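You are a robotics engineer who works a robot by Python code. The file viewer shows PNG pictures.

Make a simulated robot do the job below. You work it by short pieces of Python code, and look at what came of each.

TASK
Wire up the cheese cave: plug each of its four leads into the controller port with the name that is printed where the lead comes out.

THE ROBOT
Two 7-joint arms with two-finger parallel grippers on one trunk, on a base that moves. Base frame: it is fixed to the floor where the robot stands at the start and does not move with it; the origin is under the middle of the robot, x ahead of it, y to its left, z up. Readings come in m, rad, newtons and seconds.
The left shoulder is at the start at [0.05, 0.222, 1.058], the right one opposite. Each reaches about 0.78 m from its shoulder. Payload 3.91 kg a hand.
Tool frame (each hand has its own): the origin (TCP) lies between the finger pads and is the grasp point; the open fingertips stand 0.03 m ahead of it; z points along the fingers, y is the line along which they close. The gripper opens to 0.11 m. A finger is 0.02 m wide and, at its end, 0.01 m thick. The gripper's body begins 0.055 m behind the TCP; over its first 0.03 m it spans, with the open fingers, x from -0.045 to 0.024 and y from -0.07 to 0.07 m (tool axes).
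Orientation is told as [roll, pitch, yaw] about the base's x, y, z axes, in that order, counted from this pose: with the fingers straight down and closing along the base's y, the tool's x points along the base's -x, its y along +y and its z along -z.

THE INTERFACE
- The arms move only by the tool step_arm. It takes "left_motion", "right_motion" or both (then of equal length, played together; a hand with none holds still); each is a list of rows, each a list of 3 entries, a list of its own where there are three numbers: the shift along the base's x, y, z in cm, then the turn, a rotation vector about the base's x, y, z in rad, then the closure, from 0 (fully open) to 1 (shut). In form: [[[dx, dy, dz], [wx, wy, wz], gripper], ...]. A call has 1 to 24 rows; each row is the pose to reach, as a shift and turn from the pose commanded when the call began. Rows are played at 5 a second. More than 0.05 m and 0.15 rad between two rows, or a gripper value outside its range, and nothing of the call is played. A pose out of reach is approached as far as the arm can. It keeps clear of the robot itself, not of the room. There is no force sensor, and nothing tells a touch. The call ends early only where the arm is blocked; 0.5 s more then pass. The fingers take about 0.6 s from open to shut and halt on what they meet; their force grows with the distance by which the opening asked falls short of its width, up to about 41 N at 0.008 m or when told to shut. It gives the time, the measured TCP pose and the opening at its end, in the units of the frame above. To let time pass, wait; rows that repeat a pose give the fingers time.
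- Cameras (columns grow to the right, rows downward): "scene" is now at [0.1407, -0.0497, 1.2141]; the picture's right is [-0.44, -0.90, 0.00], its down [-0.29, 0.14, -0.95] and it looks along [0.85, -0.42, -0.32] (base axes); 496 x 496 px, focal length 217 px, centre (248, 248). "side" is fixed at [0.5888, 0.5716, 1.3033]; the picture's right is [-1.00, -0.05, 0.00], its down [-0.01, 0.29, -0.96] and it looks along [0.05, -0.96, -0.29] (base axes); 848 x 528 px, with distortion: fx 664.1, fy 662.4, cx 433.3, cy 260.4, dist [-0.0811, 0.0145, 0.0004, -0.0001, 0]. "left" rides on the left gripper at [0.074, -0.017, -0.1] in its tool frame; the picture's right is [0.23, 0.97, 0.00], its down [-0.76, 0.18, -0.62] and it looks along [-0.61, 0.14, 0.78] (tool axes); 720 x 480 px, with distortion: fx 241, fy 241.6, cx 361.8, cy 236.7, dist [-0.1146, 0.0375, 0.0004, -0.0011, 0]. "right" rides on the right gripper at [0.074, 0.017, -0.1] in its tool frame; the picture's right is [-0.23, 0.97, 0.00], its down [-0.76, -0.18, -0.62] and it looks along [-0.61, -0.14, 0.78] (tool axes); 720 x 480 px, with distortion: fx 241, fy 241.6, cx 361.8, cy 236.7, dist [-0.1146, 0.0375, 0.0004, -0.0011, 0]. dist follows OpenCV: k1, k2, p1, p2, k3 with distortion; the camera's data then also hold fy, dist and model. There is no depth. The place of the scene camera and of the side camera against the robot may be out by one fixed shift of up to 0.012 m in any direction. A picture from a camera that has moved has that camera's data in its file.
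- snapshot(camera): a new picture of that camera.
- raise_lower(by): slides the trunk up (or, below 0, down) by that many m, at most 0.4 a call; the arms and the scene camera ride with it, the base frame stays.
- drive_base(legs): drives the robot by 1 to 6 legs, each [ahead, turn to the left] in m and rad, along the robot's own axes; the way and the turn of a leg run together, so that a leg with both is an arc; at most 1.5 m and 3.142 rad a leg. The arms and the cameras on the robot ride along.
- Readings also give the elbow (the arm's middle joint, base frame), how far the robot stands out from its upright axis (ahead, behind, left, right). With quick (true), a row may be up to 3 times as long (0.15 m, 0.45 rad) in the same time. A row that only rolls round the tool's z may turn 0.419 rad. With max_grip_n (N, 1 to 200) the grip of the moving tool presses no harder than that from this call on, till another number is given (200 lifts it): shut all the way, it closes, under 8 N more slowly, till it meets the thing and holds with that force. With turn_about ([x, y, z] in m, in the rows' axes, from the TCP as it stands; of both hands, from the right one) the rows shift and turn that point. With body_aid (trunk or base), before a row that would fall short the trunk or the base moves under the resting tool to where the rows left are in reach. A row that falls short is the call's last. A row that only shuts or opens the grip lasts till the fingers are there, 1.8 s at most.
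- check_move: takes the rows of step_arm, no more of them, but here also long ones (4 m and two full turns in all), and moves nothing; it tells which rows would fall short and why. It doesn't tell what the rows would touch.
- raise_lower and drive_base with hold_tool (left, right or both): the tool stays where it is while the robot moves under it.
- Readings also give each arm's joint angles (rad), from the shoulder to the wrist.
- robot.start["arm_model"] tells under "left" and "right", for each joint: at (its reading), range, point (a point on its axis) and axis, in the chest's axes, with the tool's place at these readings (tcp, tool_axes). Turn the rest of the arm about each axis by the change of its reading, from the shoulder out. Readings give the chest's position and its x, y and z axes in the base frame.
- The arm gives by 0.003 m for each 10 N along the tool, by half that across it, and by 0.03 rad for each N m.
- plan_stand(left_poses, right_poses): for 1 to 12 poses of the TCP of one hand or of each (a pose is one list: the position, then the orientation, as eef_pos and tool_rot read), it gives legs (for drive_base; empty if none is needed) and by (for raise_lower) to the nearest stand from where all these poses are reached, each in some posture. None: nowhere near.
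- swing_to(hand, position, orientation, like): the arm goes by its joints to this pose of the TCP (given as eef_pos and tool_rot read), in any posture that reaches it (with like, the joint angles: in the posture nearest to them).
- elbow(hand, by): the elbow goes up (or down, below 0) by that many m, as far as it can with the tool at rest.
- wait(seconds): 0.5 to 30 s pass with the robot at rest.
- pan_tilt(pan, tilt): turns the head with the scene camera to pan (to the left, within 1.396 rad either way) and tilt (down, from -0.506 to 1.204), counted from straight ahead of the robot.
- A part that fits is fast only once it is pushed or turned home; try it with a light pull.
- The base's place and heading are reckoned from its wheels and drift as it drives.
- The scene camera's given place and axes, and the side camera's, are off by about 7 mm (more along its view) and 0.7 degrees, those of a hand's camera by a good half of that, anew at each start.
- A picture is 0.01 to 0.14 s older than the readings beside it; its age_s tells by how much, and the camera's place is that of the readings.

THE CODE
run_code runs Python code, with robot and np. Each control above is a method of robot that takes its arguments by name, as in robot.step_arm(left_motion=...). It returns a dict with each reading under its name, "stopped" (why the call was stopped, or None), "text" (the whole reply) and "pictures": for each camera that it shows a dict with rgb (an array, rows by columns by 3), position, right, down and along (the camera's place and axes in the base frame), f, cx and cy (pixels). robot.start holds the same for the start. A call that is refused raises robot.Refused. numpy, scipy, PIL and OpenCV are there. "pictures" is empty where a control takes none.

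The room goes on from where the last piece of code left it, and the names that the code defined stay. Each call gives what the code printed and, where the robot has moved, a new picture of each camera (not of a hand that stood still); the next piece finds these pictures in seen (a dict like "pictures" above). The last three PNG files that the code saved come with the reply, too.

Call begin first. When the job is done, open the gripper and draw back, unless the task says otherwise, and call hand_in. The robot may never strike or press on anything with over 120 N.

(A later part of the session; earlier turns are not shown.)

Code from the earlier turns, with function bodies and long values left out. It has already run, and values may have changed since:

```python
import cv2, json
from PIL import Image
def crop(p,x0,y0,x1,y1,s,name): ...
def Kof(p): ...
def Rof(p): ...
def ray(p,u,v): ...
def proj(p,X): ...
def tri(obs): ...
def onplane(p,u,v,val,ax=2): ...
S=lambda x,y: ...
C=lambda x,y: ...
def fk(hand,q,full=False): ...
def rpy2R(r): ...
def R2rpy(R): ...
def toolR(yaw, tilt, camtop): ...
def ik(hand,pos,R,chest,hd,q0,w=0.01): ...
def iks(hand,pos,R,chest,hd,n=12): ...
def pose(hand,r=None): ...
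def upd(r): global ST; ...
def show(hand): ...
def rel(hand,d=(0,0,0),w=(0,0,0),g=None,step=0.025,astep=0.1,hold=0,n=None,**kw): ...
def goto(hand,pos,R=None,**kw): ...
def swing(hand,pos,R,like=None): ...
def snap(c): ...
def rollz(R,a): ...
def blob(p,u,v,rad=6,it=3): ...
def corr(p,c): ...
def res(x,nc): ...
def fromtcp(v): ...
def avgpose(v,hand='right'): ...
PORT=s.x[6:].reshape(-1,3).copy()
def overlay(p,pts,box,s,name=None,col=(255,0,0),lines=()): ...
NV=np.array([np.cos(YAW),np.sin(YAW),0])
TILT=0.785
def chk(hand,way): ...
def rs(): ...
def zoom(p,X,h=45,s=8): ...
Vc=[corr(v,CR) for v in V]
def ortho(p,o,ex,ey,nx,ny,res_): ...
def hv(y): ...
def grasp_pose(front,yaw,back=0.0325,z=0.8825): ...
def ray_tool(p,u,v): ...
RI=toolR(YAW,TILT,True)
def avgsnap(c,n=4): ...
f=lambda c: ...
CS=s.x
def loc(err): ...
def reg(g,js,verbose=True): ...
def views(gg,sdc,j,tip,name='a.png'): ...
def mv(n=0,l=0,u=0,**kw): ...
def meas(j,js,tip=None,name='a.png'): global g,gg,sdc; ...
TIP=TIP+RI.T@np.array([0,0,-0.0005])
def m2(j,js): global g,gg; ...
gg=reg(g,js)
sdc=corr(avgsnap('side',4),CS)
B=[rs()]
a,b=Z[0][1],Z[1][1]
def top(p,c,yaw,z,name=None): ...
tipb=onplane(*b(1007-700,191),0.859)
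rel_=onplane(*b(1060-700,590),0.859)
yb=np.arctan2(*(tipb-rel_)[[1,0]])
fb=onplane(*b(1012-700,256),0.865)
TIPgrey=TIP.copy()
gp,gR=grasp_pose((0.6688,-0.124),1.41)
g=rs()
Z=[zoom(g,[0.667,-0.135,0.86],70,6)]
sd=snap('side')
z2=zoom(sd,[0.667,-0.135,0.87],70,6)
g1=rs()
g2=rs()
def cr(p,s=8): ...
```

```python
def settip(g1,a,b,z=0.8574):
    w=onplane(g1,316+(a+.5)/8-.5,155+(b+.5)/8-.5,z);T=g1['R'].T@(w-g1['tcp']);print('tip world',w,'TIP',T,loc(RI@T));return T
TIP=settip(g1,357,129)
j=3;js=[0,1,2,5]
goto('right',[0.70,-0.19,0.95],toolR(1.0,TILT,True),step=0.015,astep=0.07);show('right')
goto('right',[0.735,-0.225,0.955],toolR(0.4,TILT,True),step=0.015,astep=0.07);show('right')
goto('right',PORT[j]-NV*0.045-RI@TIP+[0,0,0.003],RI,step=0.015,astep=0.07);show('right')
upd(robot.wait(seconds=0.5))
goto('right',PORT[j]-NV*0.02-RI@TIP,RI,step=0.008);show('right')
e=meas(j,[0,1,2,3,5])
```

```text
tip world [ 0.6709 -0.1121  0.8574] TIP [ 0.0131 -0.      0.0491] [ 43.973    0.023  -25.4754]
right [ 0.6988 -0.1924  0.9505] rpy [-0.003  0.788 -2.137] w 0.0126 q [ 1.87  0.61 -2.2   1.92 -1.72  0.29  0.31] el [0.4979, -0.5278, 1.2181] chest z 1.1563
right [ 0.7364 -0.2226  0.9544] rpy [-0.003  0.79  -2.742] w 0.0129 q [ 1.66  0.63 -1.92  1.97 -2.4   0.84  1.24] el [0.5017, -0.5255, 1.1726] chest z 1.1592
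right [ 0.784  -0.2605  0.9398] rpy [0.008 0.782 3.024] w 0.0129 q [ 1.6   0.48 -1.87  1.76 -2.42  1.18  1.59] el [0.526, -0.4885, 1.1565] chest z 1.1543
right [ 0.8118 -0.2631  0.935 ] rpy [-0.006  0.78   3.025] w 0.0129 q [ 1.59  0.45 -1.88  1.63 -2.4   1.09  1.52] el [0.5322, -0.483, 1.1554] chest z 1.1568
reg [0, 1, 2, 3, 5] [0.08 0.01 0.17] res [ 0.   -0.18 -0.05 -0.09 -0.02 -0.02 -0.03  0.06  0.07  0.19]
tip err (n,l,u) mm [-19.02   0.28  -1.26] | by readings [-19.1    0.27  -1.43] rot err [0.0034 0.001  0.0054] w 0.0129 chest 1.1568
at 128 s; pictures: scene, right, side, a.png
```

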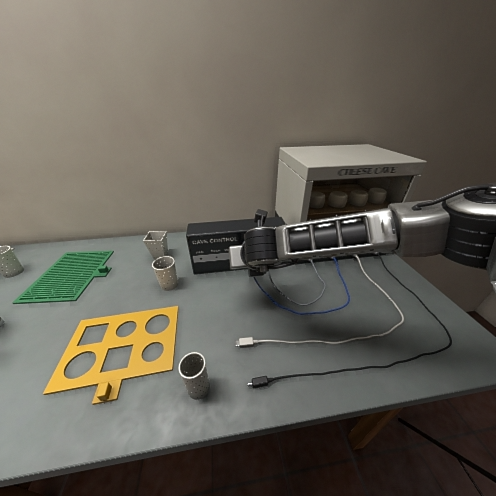

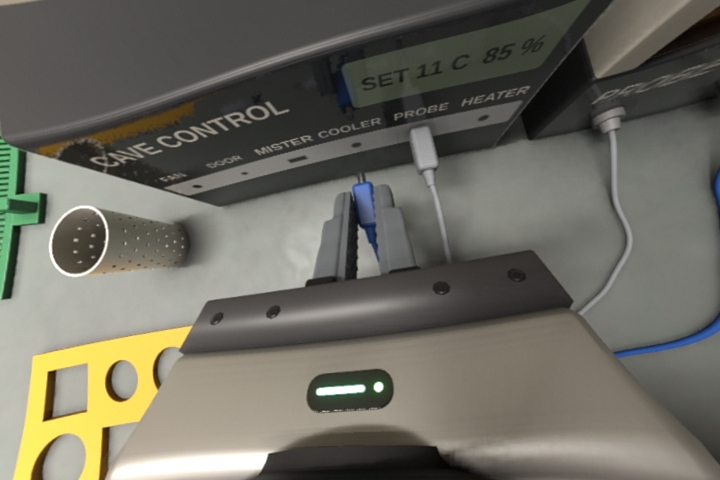

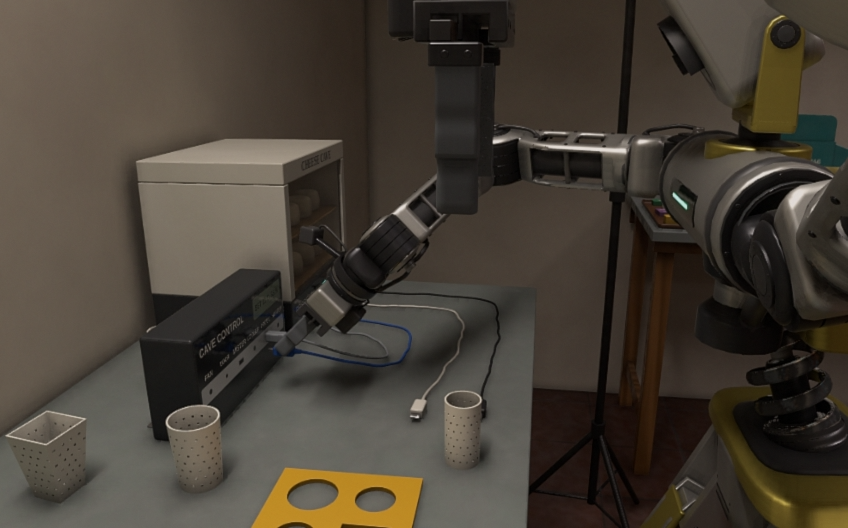

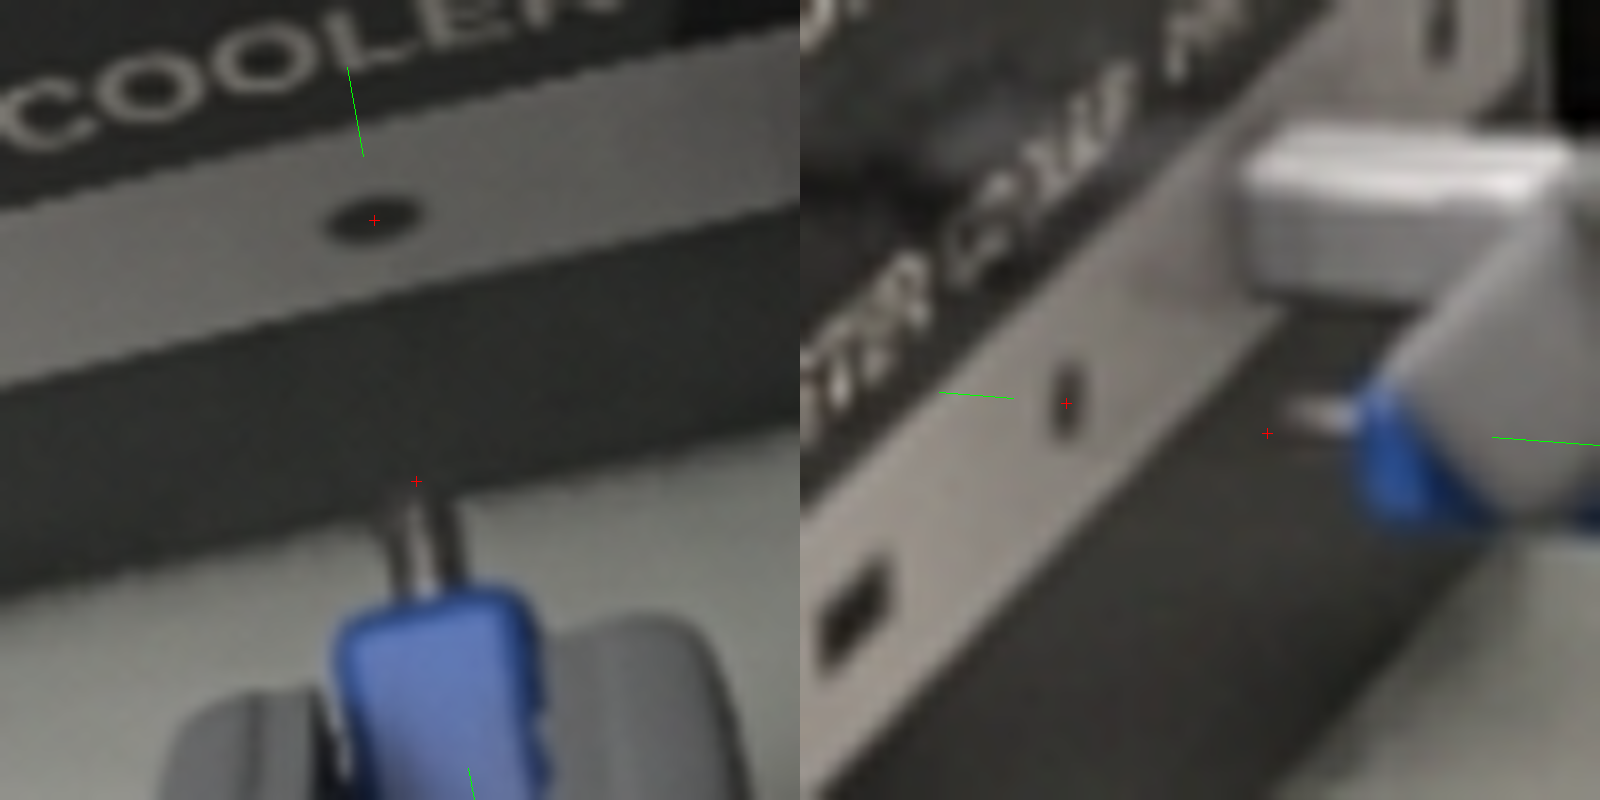

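```python
js=[0,1,2,5]
mv(8,0,0.3);e=m2(j,js)
mv(4,-0.5*e[1],-0.5*(e[2]+0.4));e=m2(j,js)
mv(min(3.5,-e[0]-3),-0.5*e[1],-0.5*(e[2]+0.4));e=meas(j,js)
```

```text
tip [-12.14   0.06   0.73] rd [-12.13   0.79   0.47] rot [0.0045 0.0018 0.0049] [1.59, 0.44, -1.873, 1.6, -2.389, 1.079, 1.504] [0.241, -0.1168, 1.1568]
  tip [-7.5   0.64 -1.37] rd [-6.86  1.22 -1.8 ] rot [0.0036 0.0013 0.0041] [1.583, 0.431, -1.873, 1.576, -2.386, 1.066, 1.494] [0.241, -0.1168, 1.1568]
reg [0, 1, 2, 5] [-0.09 -0.02  0.14] res [ 0.06 -0.12 -0.04  0.01 -0.1  -0.04  0.07  0.14]
tip err (n,l,u) mm [-5.05 -0.02 -0.19] | by readings [-4.96  0.   -0.33] rot err [0.0048 0.002  0.0055] w 0.0127 chest 1.1568
at 132 s; pictures: scene, right, side, a.png
```

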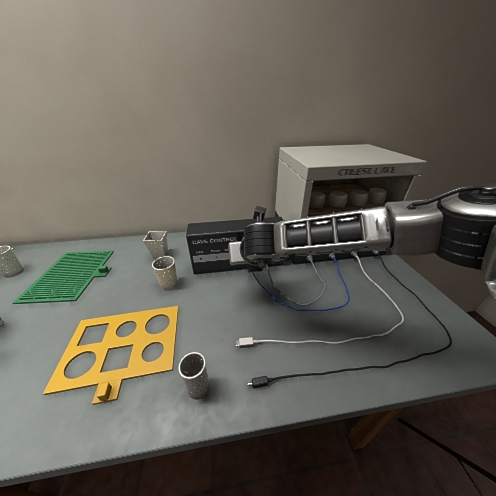

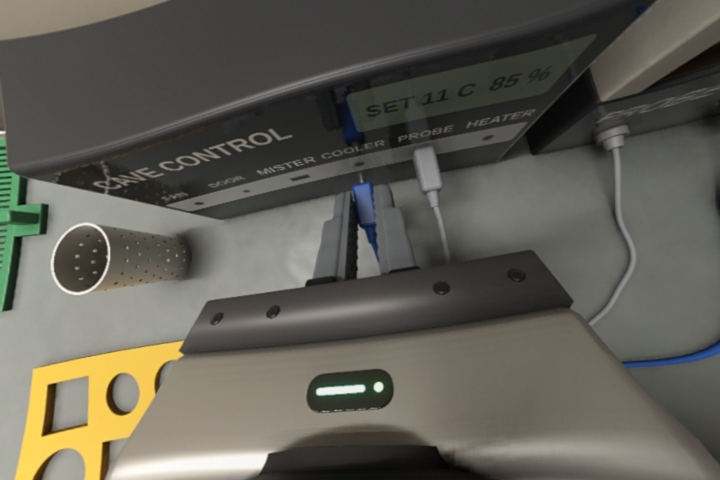

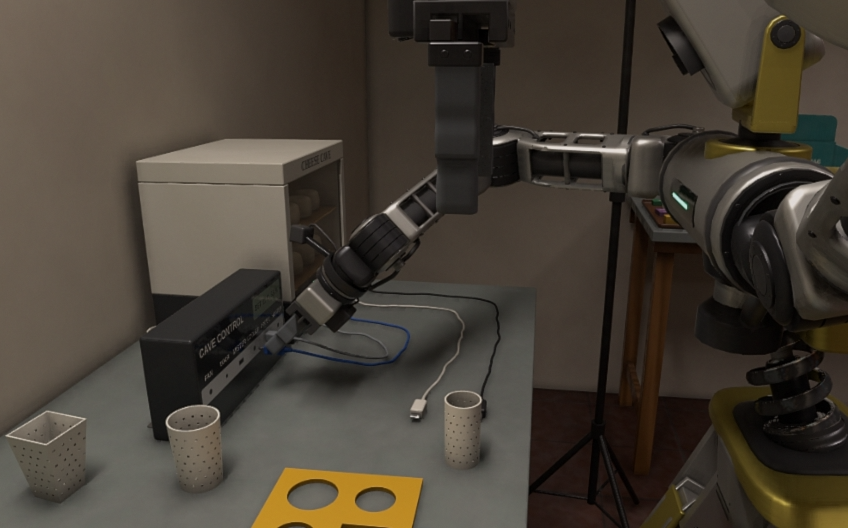

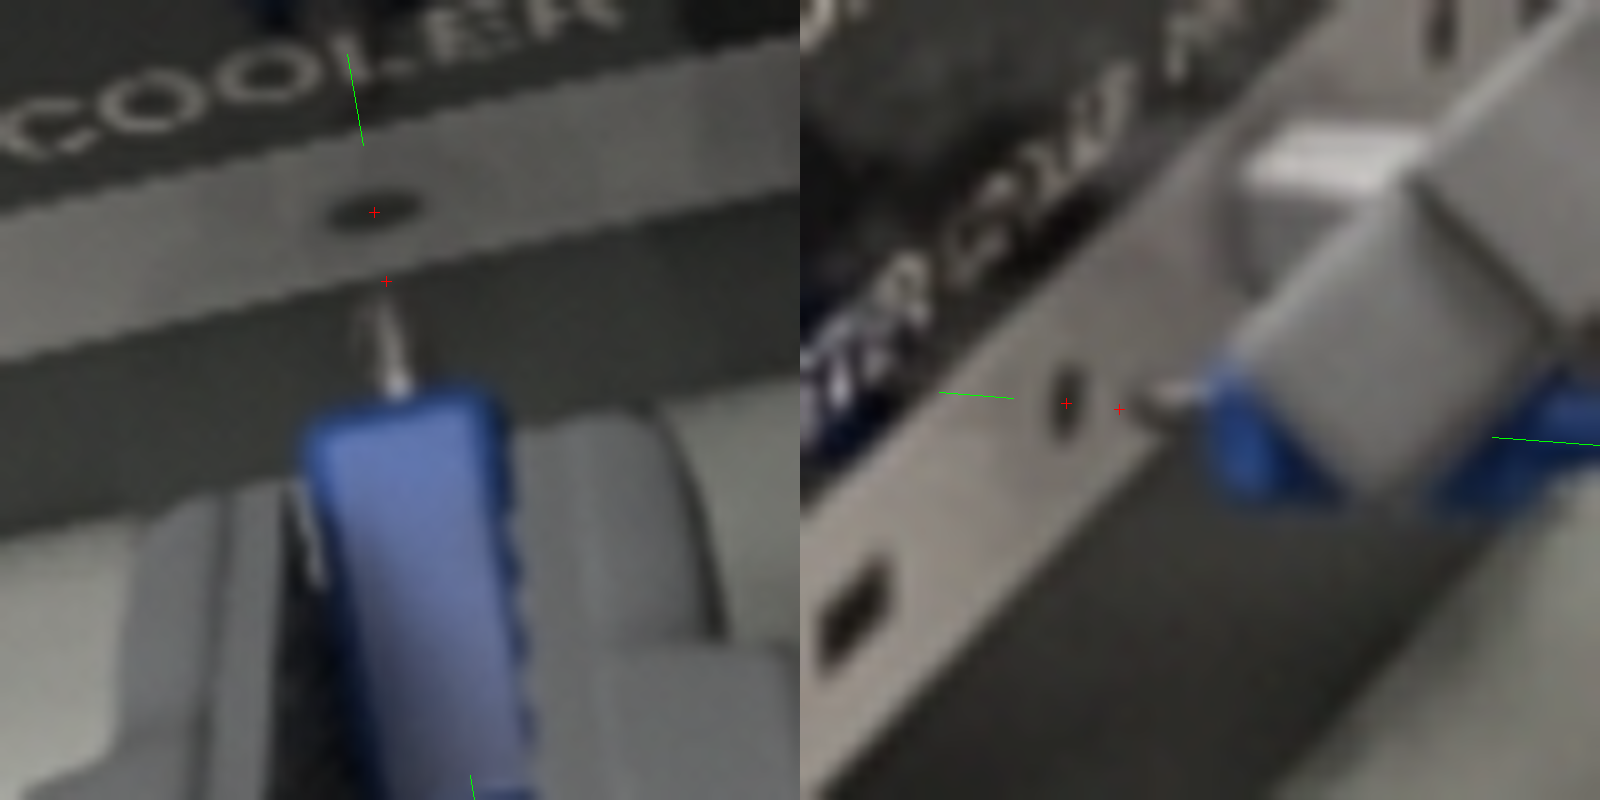

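```python
def feed(j,js,e,upto,stepmm=2.5,maxlag=3.0,uoff=0.0):
    cmd=e[0]
    while e[0]<upto:
        near=e[0]<-1.0
        l=-0.4*e[1] if near and abs(e[1])>0.35 else 0
        u=-0.3*(e[2]-uoff) if near and abs(e[2]-uoff)>0.5 else 0
        r=mv(stepmm,l,u);cmd+=stepmm;e=m2(j,js);print('   cmd',round(cmd,1),'lag',round(cmd-e[0],1))
        if r['stopped'] or cmd-e[0]>maxlag: break
    return e,cmd
e,cmd=feed(j,js,e,3.0,2.0,uoff=-0.4)
e=meas(j,js)
```

```text
tip [-3.13 -0.16 -0.26] rd [-3.13 -0.87 -0.18] rot [0.0039 0.0012 0.0056] [1.583, 0.428, -1.869, 1.557, -2.379, 1.058, 1.48] [0.241, -0.1168, 1.1568]
   cmd -3.0 lag 0.1
  tip [-1.17 -0.36 -0.42] rd [-0.79 -0.15 -0.82] rot [0.0042 0.0008 0.0047] [1.581, 0.426, -1.868, 1.548, -2.375, 1.054, 1.475] [0.241, -0.1168, 1.1568]
   cmd -1.0 lag 0.1
  tip [ 1.4  -0.01 -1.1 ] rd [ 1.49  1.08 -0.88] rot [0.0036 0.0036 0.0026] [1.58, 0.417, -1.866, 1.531, -2.368, 1.051, 1.466] [0.241, -0.1169, 1.1568]
   cmd 1.0 lag -0.4
  tip [ 2.56  0.02 -1.01] rd [ 2.49  0.18 -1.07] rot [0.0039 0.0098 0.0027] [1.581, 0.414, -1.864, 1.522, -2.356, 1.049, 1.456] [0.241, -0.1169, 1.1568]
   cmd 3.0 lag 0.4
  tip [ 3.81 -0.04 -1.03] rd [ 3.35  0.52 -0.65] rot [0.0045 0.0089 0.0027] [1.58, 0.412, -1.864, 1.513, -2.354, 1.045, 1.452] [0.2407, -0.1169, 1.1568]
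   cmd 5.0 lag 1.1
reg [0, 1, 2, 5] [ 0.48 -0.55 -0.41] res [ 0.13 -0.21 -0.04 -0.14 -0.18 -0.03  0.11  0.29]
tip err (n,l,u) mm [ 3.82 -0.03 -1.06] | by readings [ 3.35  0.52 -0.65] rot err [0.0045 0.0089 0.0027] w 0.0129 chest 1.1568
at 137 s; pictures: scene, right, side, a.png
```

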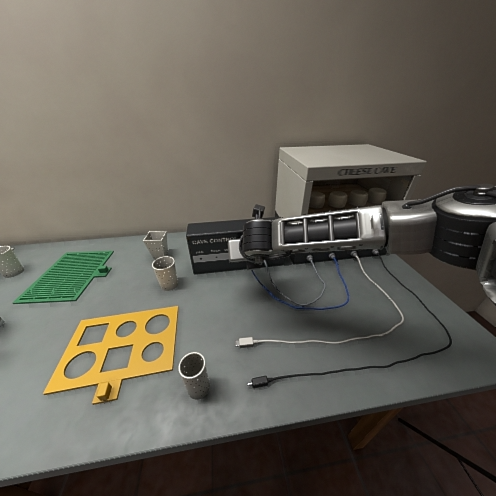

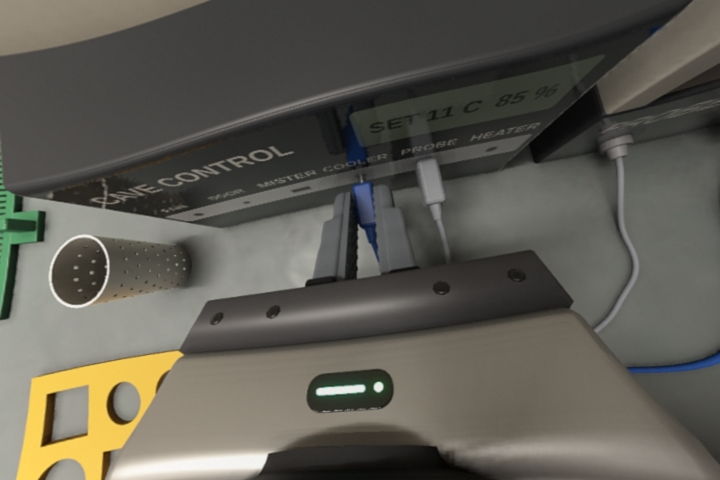

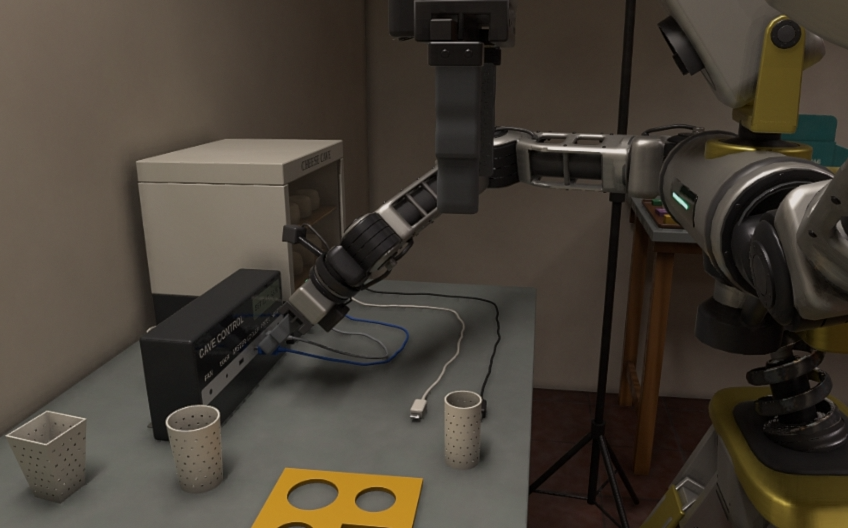

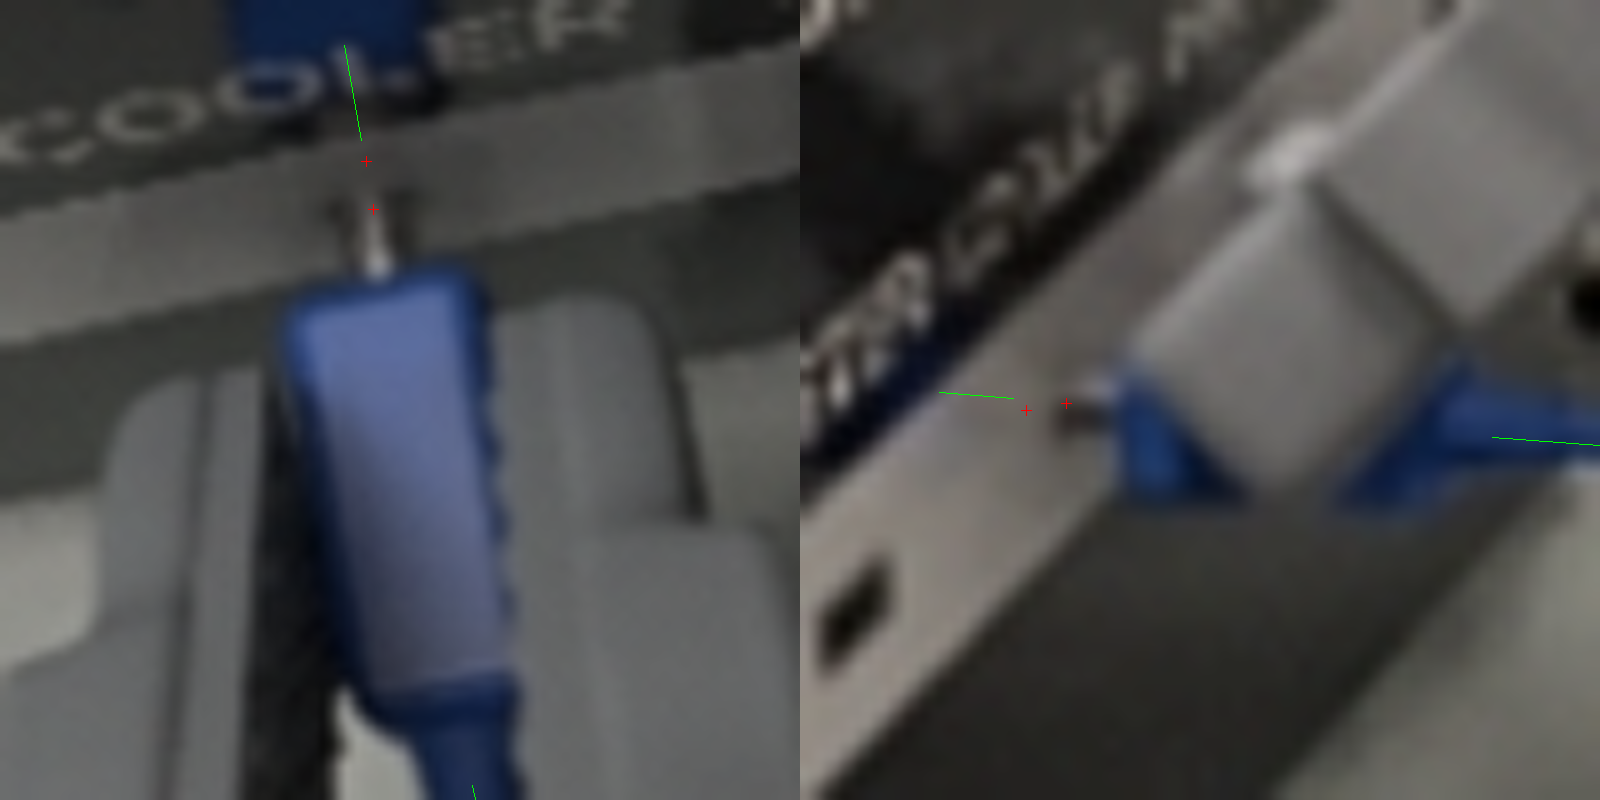

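```python
def push(j,js,e,cmd,seat,maxlag=9.0,first_u=0.0,first_l=0.0):
    prev=e[0];st=0
    for i in range(12):
        r=mv(2,first_l if i==0 else 0,first_u if i==0 else 0);cmd+=2;e=m2(j,js);print('   cmd',round(cmd,1),'lag',round(cmd-e[0],1))
        if r['stopped'] or cmd-e[0]>maxlag: break
        if e[0]>seat and e[0]-prev<0.35 and cmd-e[0]>5: break
        prev=e[0]
    return e,cmd
e,cmd=push(j,js,e,cmd,9.5,first_u=-0.4)
e=meas(j,js)
```

```text
tip [ 5.17 -0.02 -1.09] rd [ 5.53  0.11 -1.94] rot [0.0045 0.0095 0.0024] [1.578, 0.408, -1.862, 1.506, -2.353, 1.042, 1.447] [0.2397, -0.1174, 1.1556]
   cmd 7.0 lag 1.8
  tip [ 5.83 -0.02 -1.12] rd [ 6.6   0.14 -0.99] rot [0.0061 0.0115 0.005 ] [1.578, 0.408, -1.862, 1.501, -2.347, 1.037, 1.44] [0.2395, -0.1173, 1.1556]
   cmd 9.0 lag 3.1
  tip [ 6.57  0.05 -1.12] rd [ 7.52 -0.13 -1.28] rot [0.0058 0.0153 0.0058] [1.578, 0.407, -1.861, 1.494, -2.342, 1.033, 1.433] [0.2393, -0.1173, 1.1556]
   cmd 11.0 lag 4.4
  tip [10.09  0.05 -1.23] rd [10.41  0.78 -1.23] rot [0.006  0.0115 0.0029] [1.576, 0.401, -1.859, 1.478, -2.342, 1.03, 1.428] [0.2396, -0.1174, 1.1556]
   cmd 13.0 lag 2.9
  tip [10.52  0.08 -1.22] rd [10.81  0.7  -1.07] rot [0.0046 0.0131 0.0012] [1.574, 0.398, -1.859, 1.473, -2.339, 1.03, 1.424] [0.2392, -0.1174, 1.1556]
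   cmd 15.0 lag 4.4
  tip [10.54  0.1  -1.27] rd [10.64  0.45 -1.72] rot [0.0042 0.015  0.0013] [1.574, 0.396, -1.859, 1.47, -2.335, 1.03, 1.421] [0.2375, -0.1175, 1.1557]
   cmd 17.0 lag 6.4
reg [0, 1, 2, 5] [-0.55 -0.27  0.12] res [ 0.22 -0.14 -0.12  0.1  -0.18 -0.01  0.12  0.06]
tip err (n,l,u) mm [10.54  0.06 -1.27] | by readings [11.09  0.33 -1.39] rot err [0.0047 0.0154 0.0015] w 0.0129 chest 1.1557
at 144 s; pictures: scene, right, side, a.png
```

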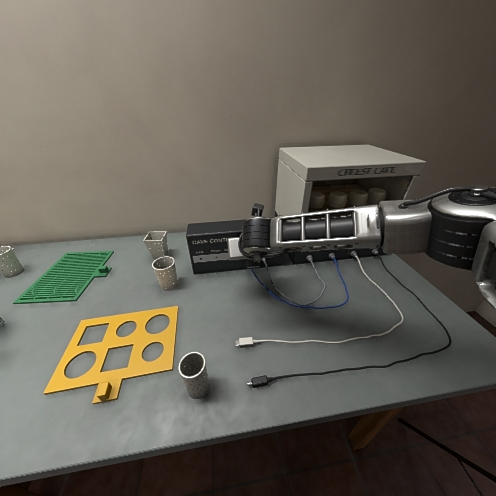

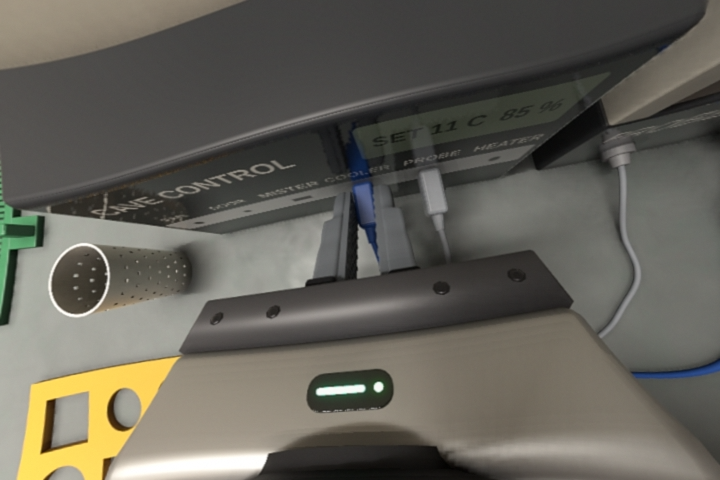

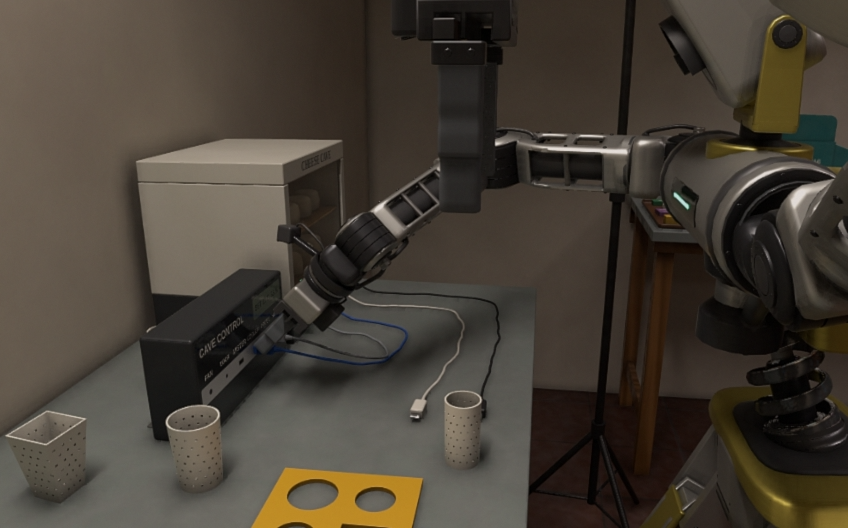

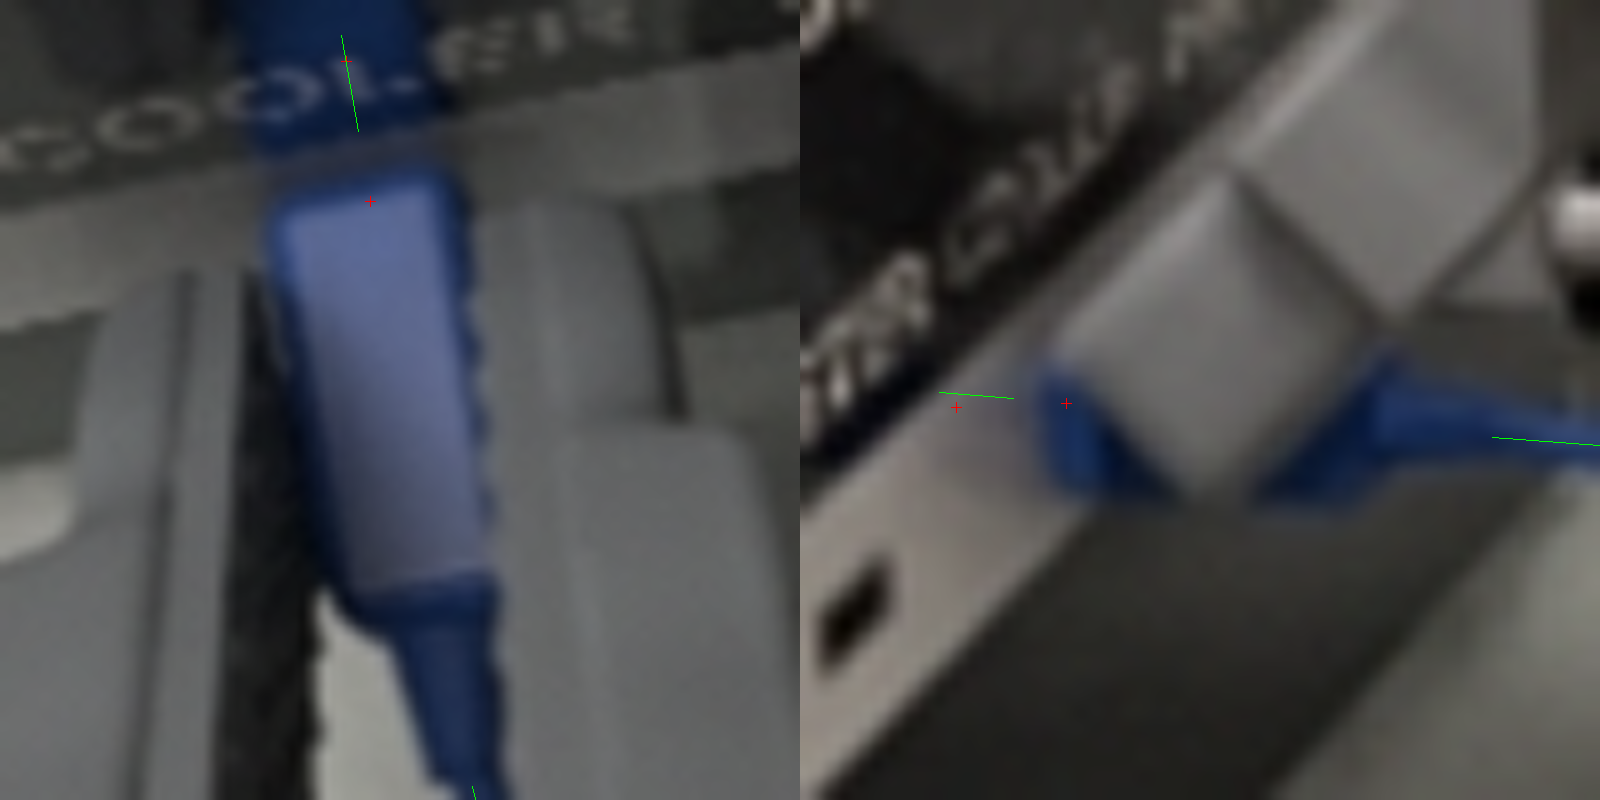

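```python
def pulltest(j,js,e,cmd):
    seat=e[0];lag=cmd-e[0]
    mv(-lag,0,0);m2(j,js)
    mv(-2.2,0,0);e2=m2(j,js);ok=abs(e2[0]-seat)<0.5;print('holds',ok)
    mv(3,0,0);m2(j,js);return ok
def release(j,js,g1=0.88,g2=0.75):
    global g,gg,sdc
    rel('right',g=g1,hold=1);rel('right',g=g2,hold=2);show('right')
    mv(-12,0,22,step=0.008);mv(-25,0,25,step=0.015);show('right')
    g=rs();gg=reg(g,js);sdc=corr(avgsnap('side',4),CS);views(gg,sdc,j,TIP)
if pulltest(j,js,e,cmd): release(j,js)
```

```text
tip [10.6   0.1  -1.21] rd [10.97  0.36 -1.86] rot [0.0049 0.0034 0.0056] [1.573, 0.405, -1.859, 1.487, -2.358, 1.03, 1.436] [0.2396, -0.1177, 1.156]
  tip [10.61  0.06 -1.2 ] rd [ 9.97  0.18 -1.73] rot [ 0.0056 -0.0016  0.0051] [1.571, 0.407, -1.859, 1.492, -2.368, 1.031, 1.445] [0.24, -0.1177, 1.156]
holds True
  tip [10.57  0.09 -1.15] rd [10.39 -0.03 -1.32] rot [0.0052 0.0034 0.0075] [1.571, 0.407, -1.855, 1.485, -2.356, 1.026, 1.431] [0.2402, -0.1162, 1.1563]
right [ 0.843  -0.2683  0.9346] rpy [-0.003  0.783  3.028] w 0.0276 q [ 1.57  0.41 -1.86  1.48 -2.36  1.03  1.43] el [0.5365, -0.4705, 1.1498] chest z 1.1553
right [ 0.8044 -0.262   0.9803] rpy [-0.007  0.785  3.026] w 0.0276 q [ 1.65  0.48 -1.82  1.7  -2.33  1.16  1.48] el [0.5256, -0.4891, 1.179] chest z 1.1618
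reg [0, 1, 2, 5] [0.71 0.51 0.87] res [ 0.05 -0.02 -0.07  0.08 -0.07 -0.06  0.04 -0.05]
at 152 s; pictures: scene, right, side, a.png
```

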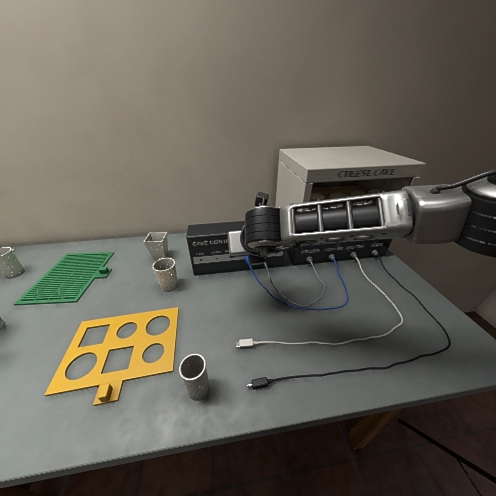

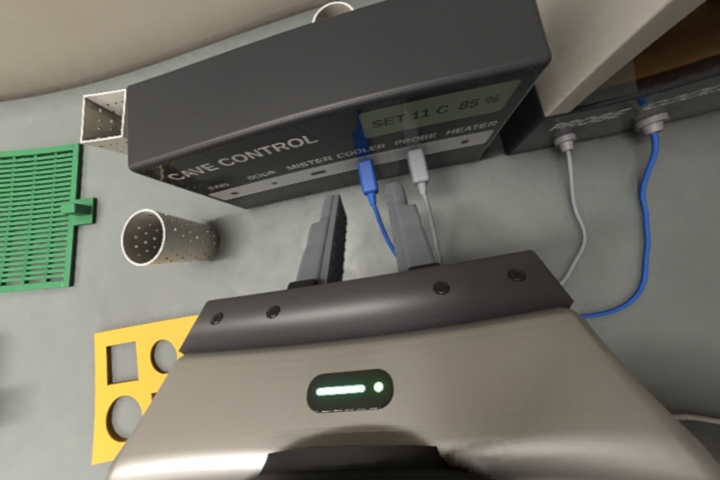

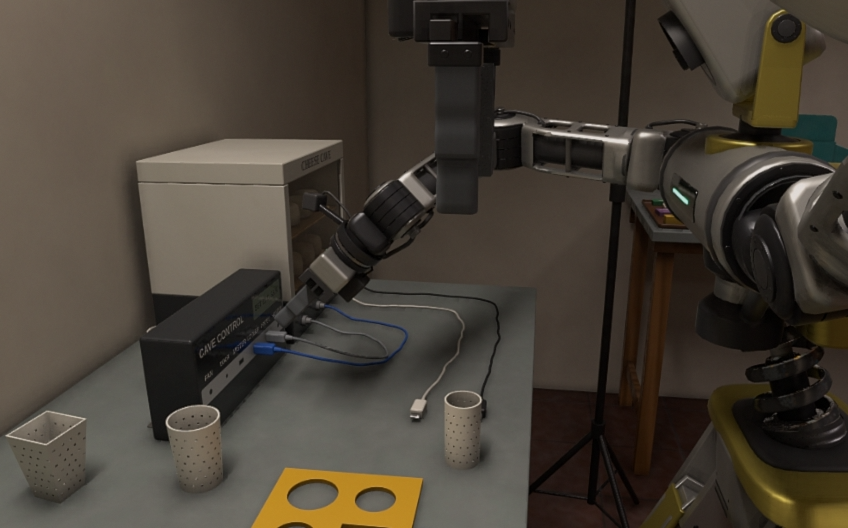

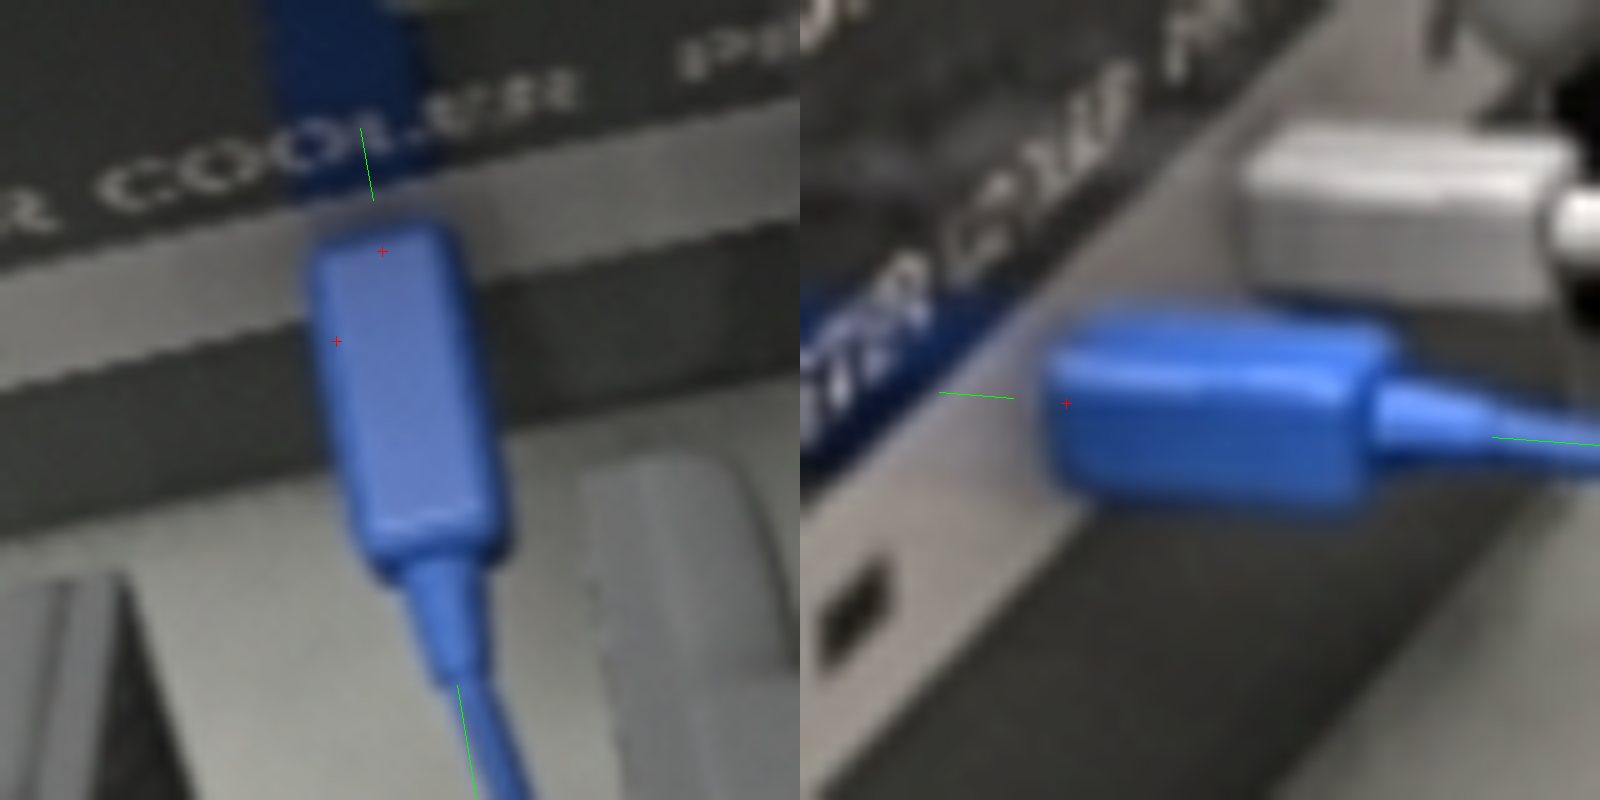

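```python
goto('right',[0.72,-0.25,0.99],toolR(0.7,TILT,True),g=0.55);show('right')
goto('right',[0.66,-0.265,0.94],toolR(1.45,TILT,True));show('right')
W=[rs()]
goto('right',[0.635,-0.25,0.915],toolR(1.40,TILT,True));show('right')
W.append(rs())
Z=[zoom(g_,[0.643,-0.205,0.86],50,7) for g_ in W]
Image.fromarray(np.hstack([z[0] for z in Z])).save('a.png')
sd=avgsnap('side',6)
q=dict(sd);q['rgb']=np.clip(sd['rgb']*1.5,0,255).astype(np.uint8)
z1=zoom(corr(q,CS),[0.643,-0.205,0.86],22,16)[0]
v=Vc[7];q=dict(v);q['rgb']=np.clip(v['rgb']*2.5,0,255).astype(np.uint8)
z2=zoom(q,PORT[2],22,16)[0]
Image.fromarray(np.hstack([z1,z2])).save('b.png')
```

```text
right [ 0.7216 -0.2496  0.991 ] rpy [ 0.005  0.787 -2.44 ] w 0.0496 q [ 1.8   0.82 -1.96  1.99 -1.95  0.6   0.61] el [0.4589, -0.5678, 1.1985] chest z 1.1571
right [ 0.6583 -0.2638  0.9413] rpy [-0.002  0.788 -1.694] w 0.0496 q [ 1.52  0.93 -1.78  1.83 -1.02  0.77 -0.98] el [0.4334, -0.5879, 1.1441] chest z 1.1595
right [ 0.6353 -0.2519  0.9165] rpy [ 0.001  0.786 -1.741] w 0.0496 q [ 1.5   0.95 -1.86  1.94 -1.15  0.62 -0.84] el [0.43, -0.5901, 1.1381] chest z 1.1595
zoom origin 293 134 scale 7
zoom origin 315 131 scale 7
zoom origin 391 386 scale 16
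zoom origin 287 131 scale 16
at 159 s; pictures: scene, right, side, a.png, b.png
```

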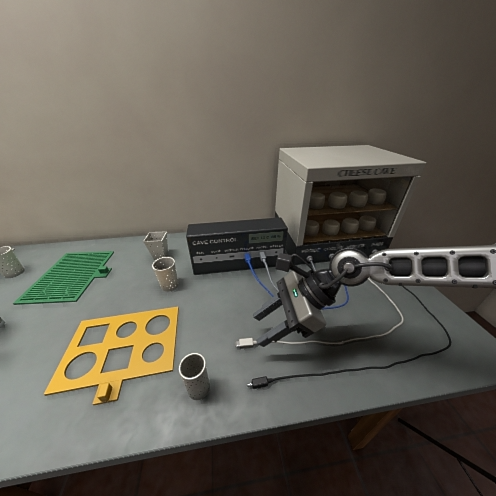

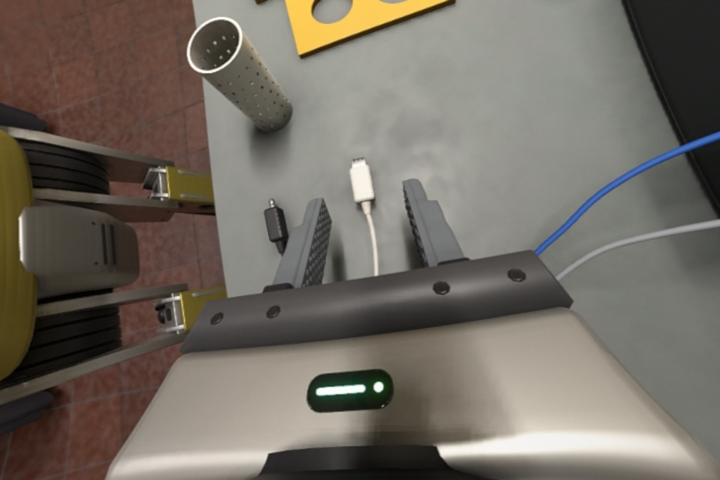

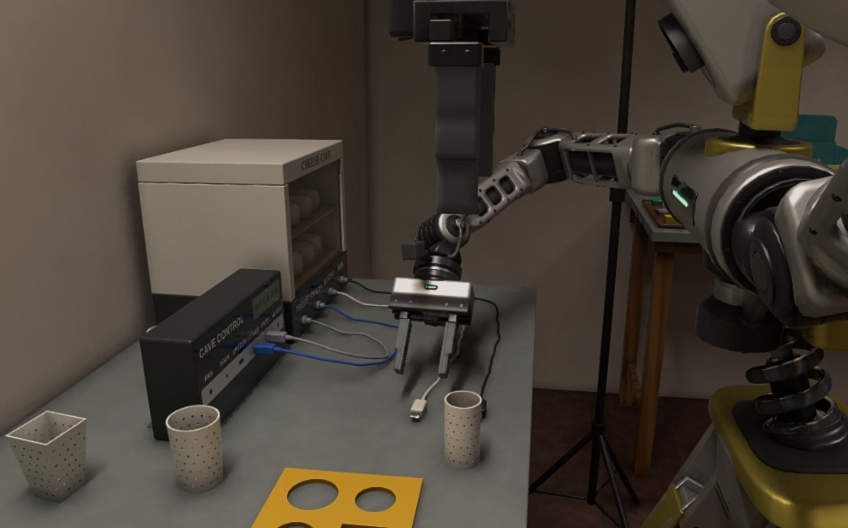

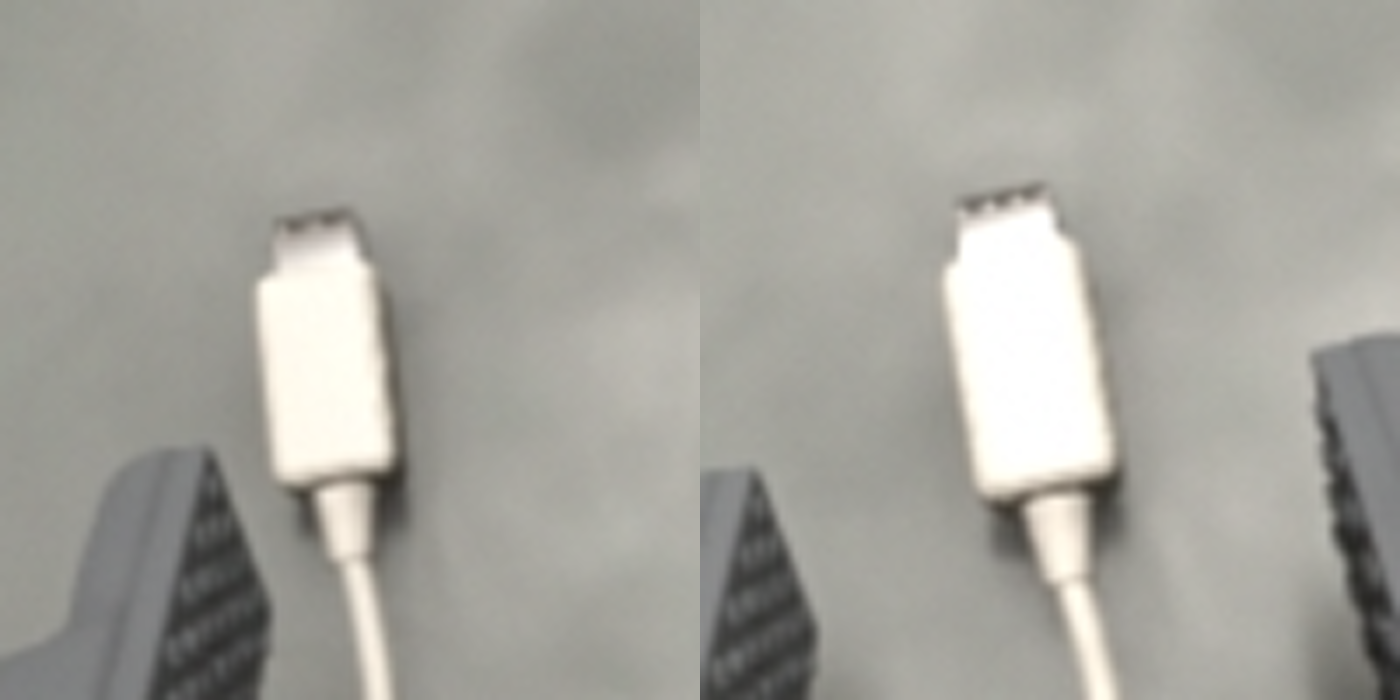

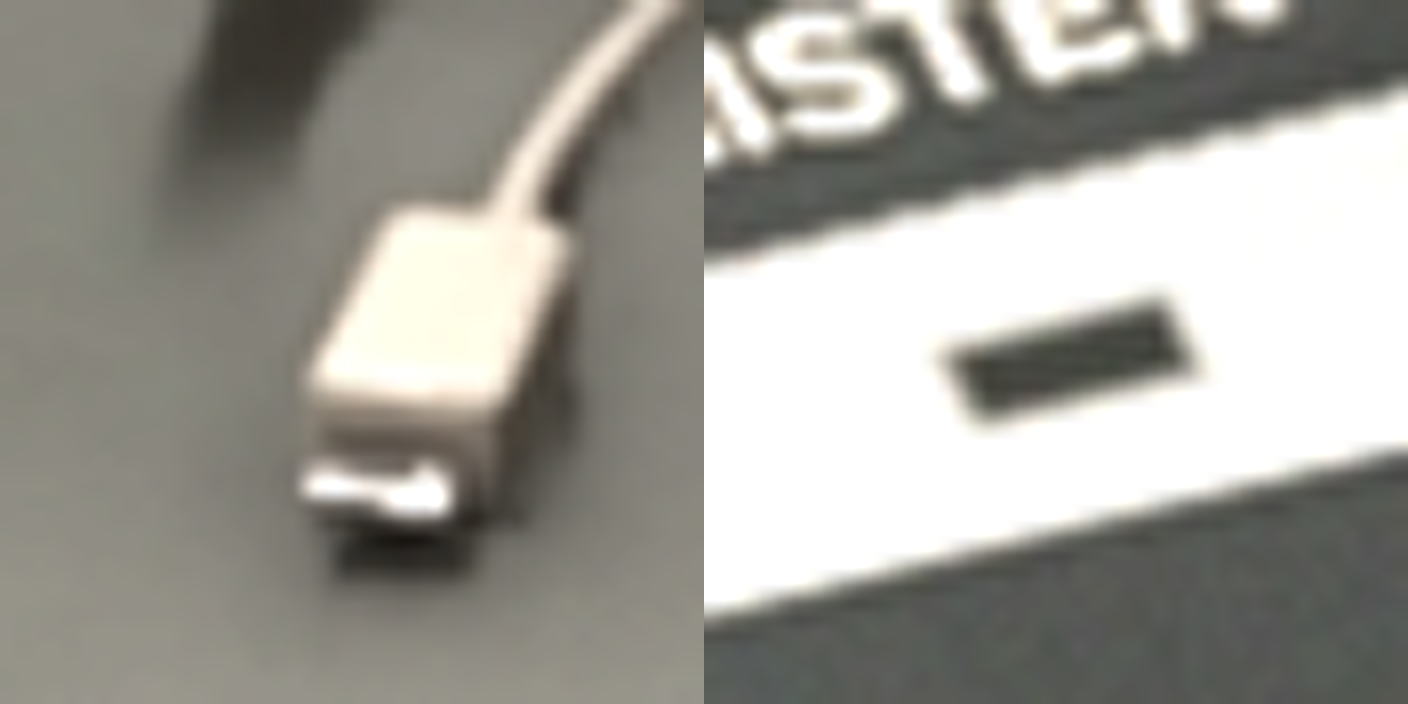

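```python
a,b=Z[0][1],Z[1][1]
print('tip',*tri([a(312,211),b(1001-700,189)]))
print('relief',*tri([a(351,560),b(1070-700,580)]))
tipw=onplane(*b(1001-700,189),0.859);rel_=onplane(*b(1070-700,580),0.859);print(tipw,rel_)
yw=np.arctan2(*(tipw-rel_)[[1,0]]);print(yw)
fw=onplane(*b(1011-700,249),0.8635);print('front',fw,'back',onplane(*b(1048-700,486),0.8635))
Image.fromarray(np.hstack([top(W[1],fw-hv(yw)*0.015,yw,z) for z in (0.858,0.8635)]+[top(W[0],fw-hv(yw)*0.015,yw,0.8635)])).save('b.png')
gp,gR=grasp_pose(fw,yw)
goto('right',gp+[0,0,0.018],gR,g=0.66);upd(robot.wait(seconds=0.5));show('right')
goto('right',gp+[0,0,0.002],gR,step=0.008);show('right')
g=rs();W.append(g);print(g['tcp'],gp)
Z=[zoom(g,fw-hv(yw)*0.012,70,6)]
sd=snap('side');z2=zoom(sd,fw,70,6)
Image.fromarray(np.hstack([Z[0][0],z2[0]])).save('a.png')
```

```text
tip [ 0.6441 -0.1875  0.8688] [0.0, 0.0]
relief [ 0.6362 -0.2331  0.8685] [0.0004, 0.0004]
[ 0.644  -0.1828  0.859 ] [ 0.6358 -0.2306  0.859 ]
1.4020477884286255
front [ 0.6427 -0.1924  0.8635] back [ 0.6373 -0.2206  0.8635]
right [ 0.6364 -0.2232  0.9011] rpy [ 0.     0.786 -1.741] w 0.0378 q [ 1.47  0.85 -1.9   1.91 -1.22  0.54 -0.77] el [0.4562, -0.5751, 1.1365] chest z 1.165
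right [ 0.6365 -0.2238  0.8827] rpy [-0.004  0.778 -1.742] w 0.0378 q [ 1.44  0.83 -1.91  1.88 -1.24  0.52 -0.79] el [0.4584, -0.5718, 1.1319] chest z 1.165
[ 0.6374 -0.2248  0.8828] [ 0.6372 -0.2244  0.8825]
zoom origin 294 130 scale 6
zoom origin 350 344 scale 6
at 162 s; pictures: scene, right, side, b.png, a.png
```

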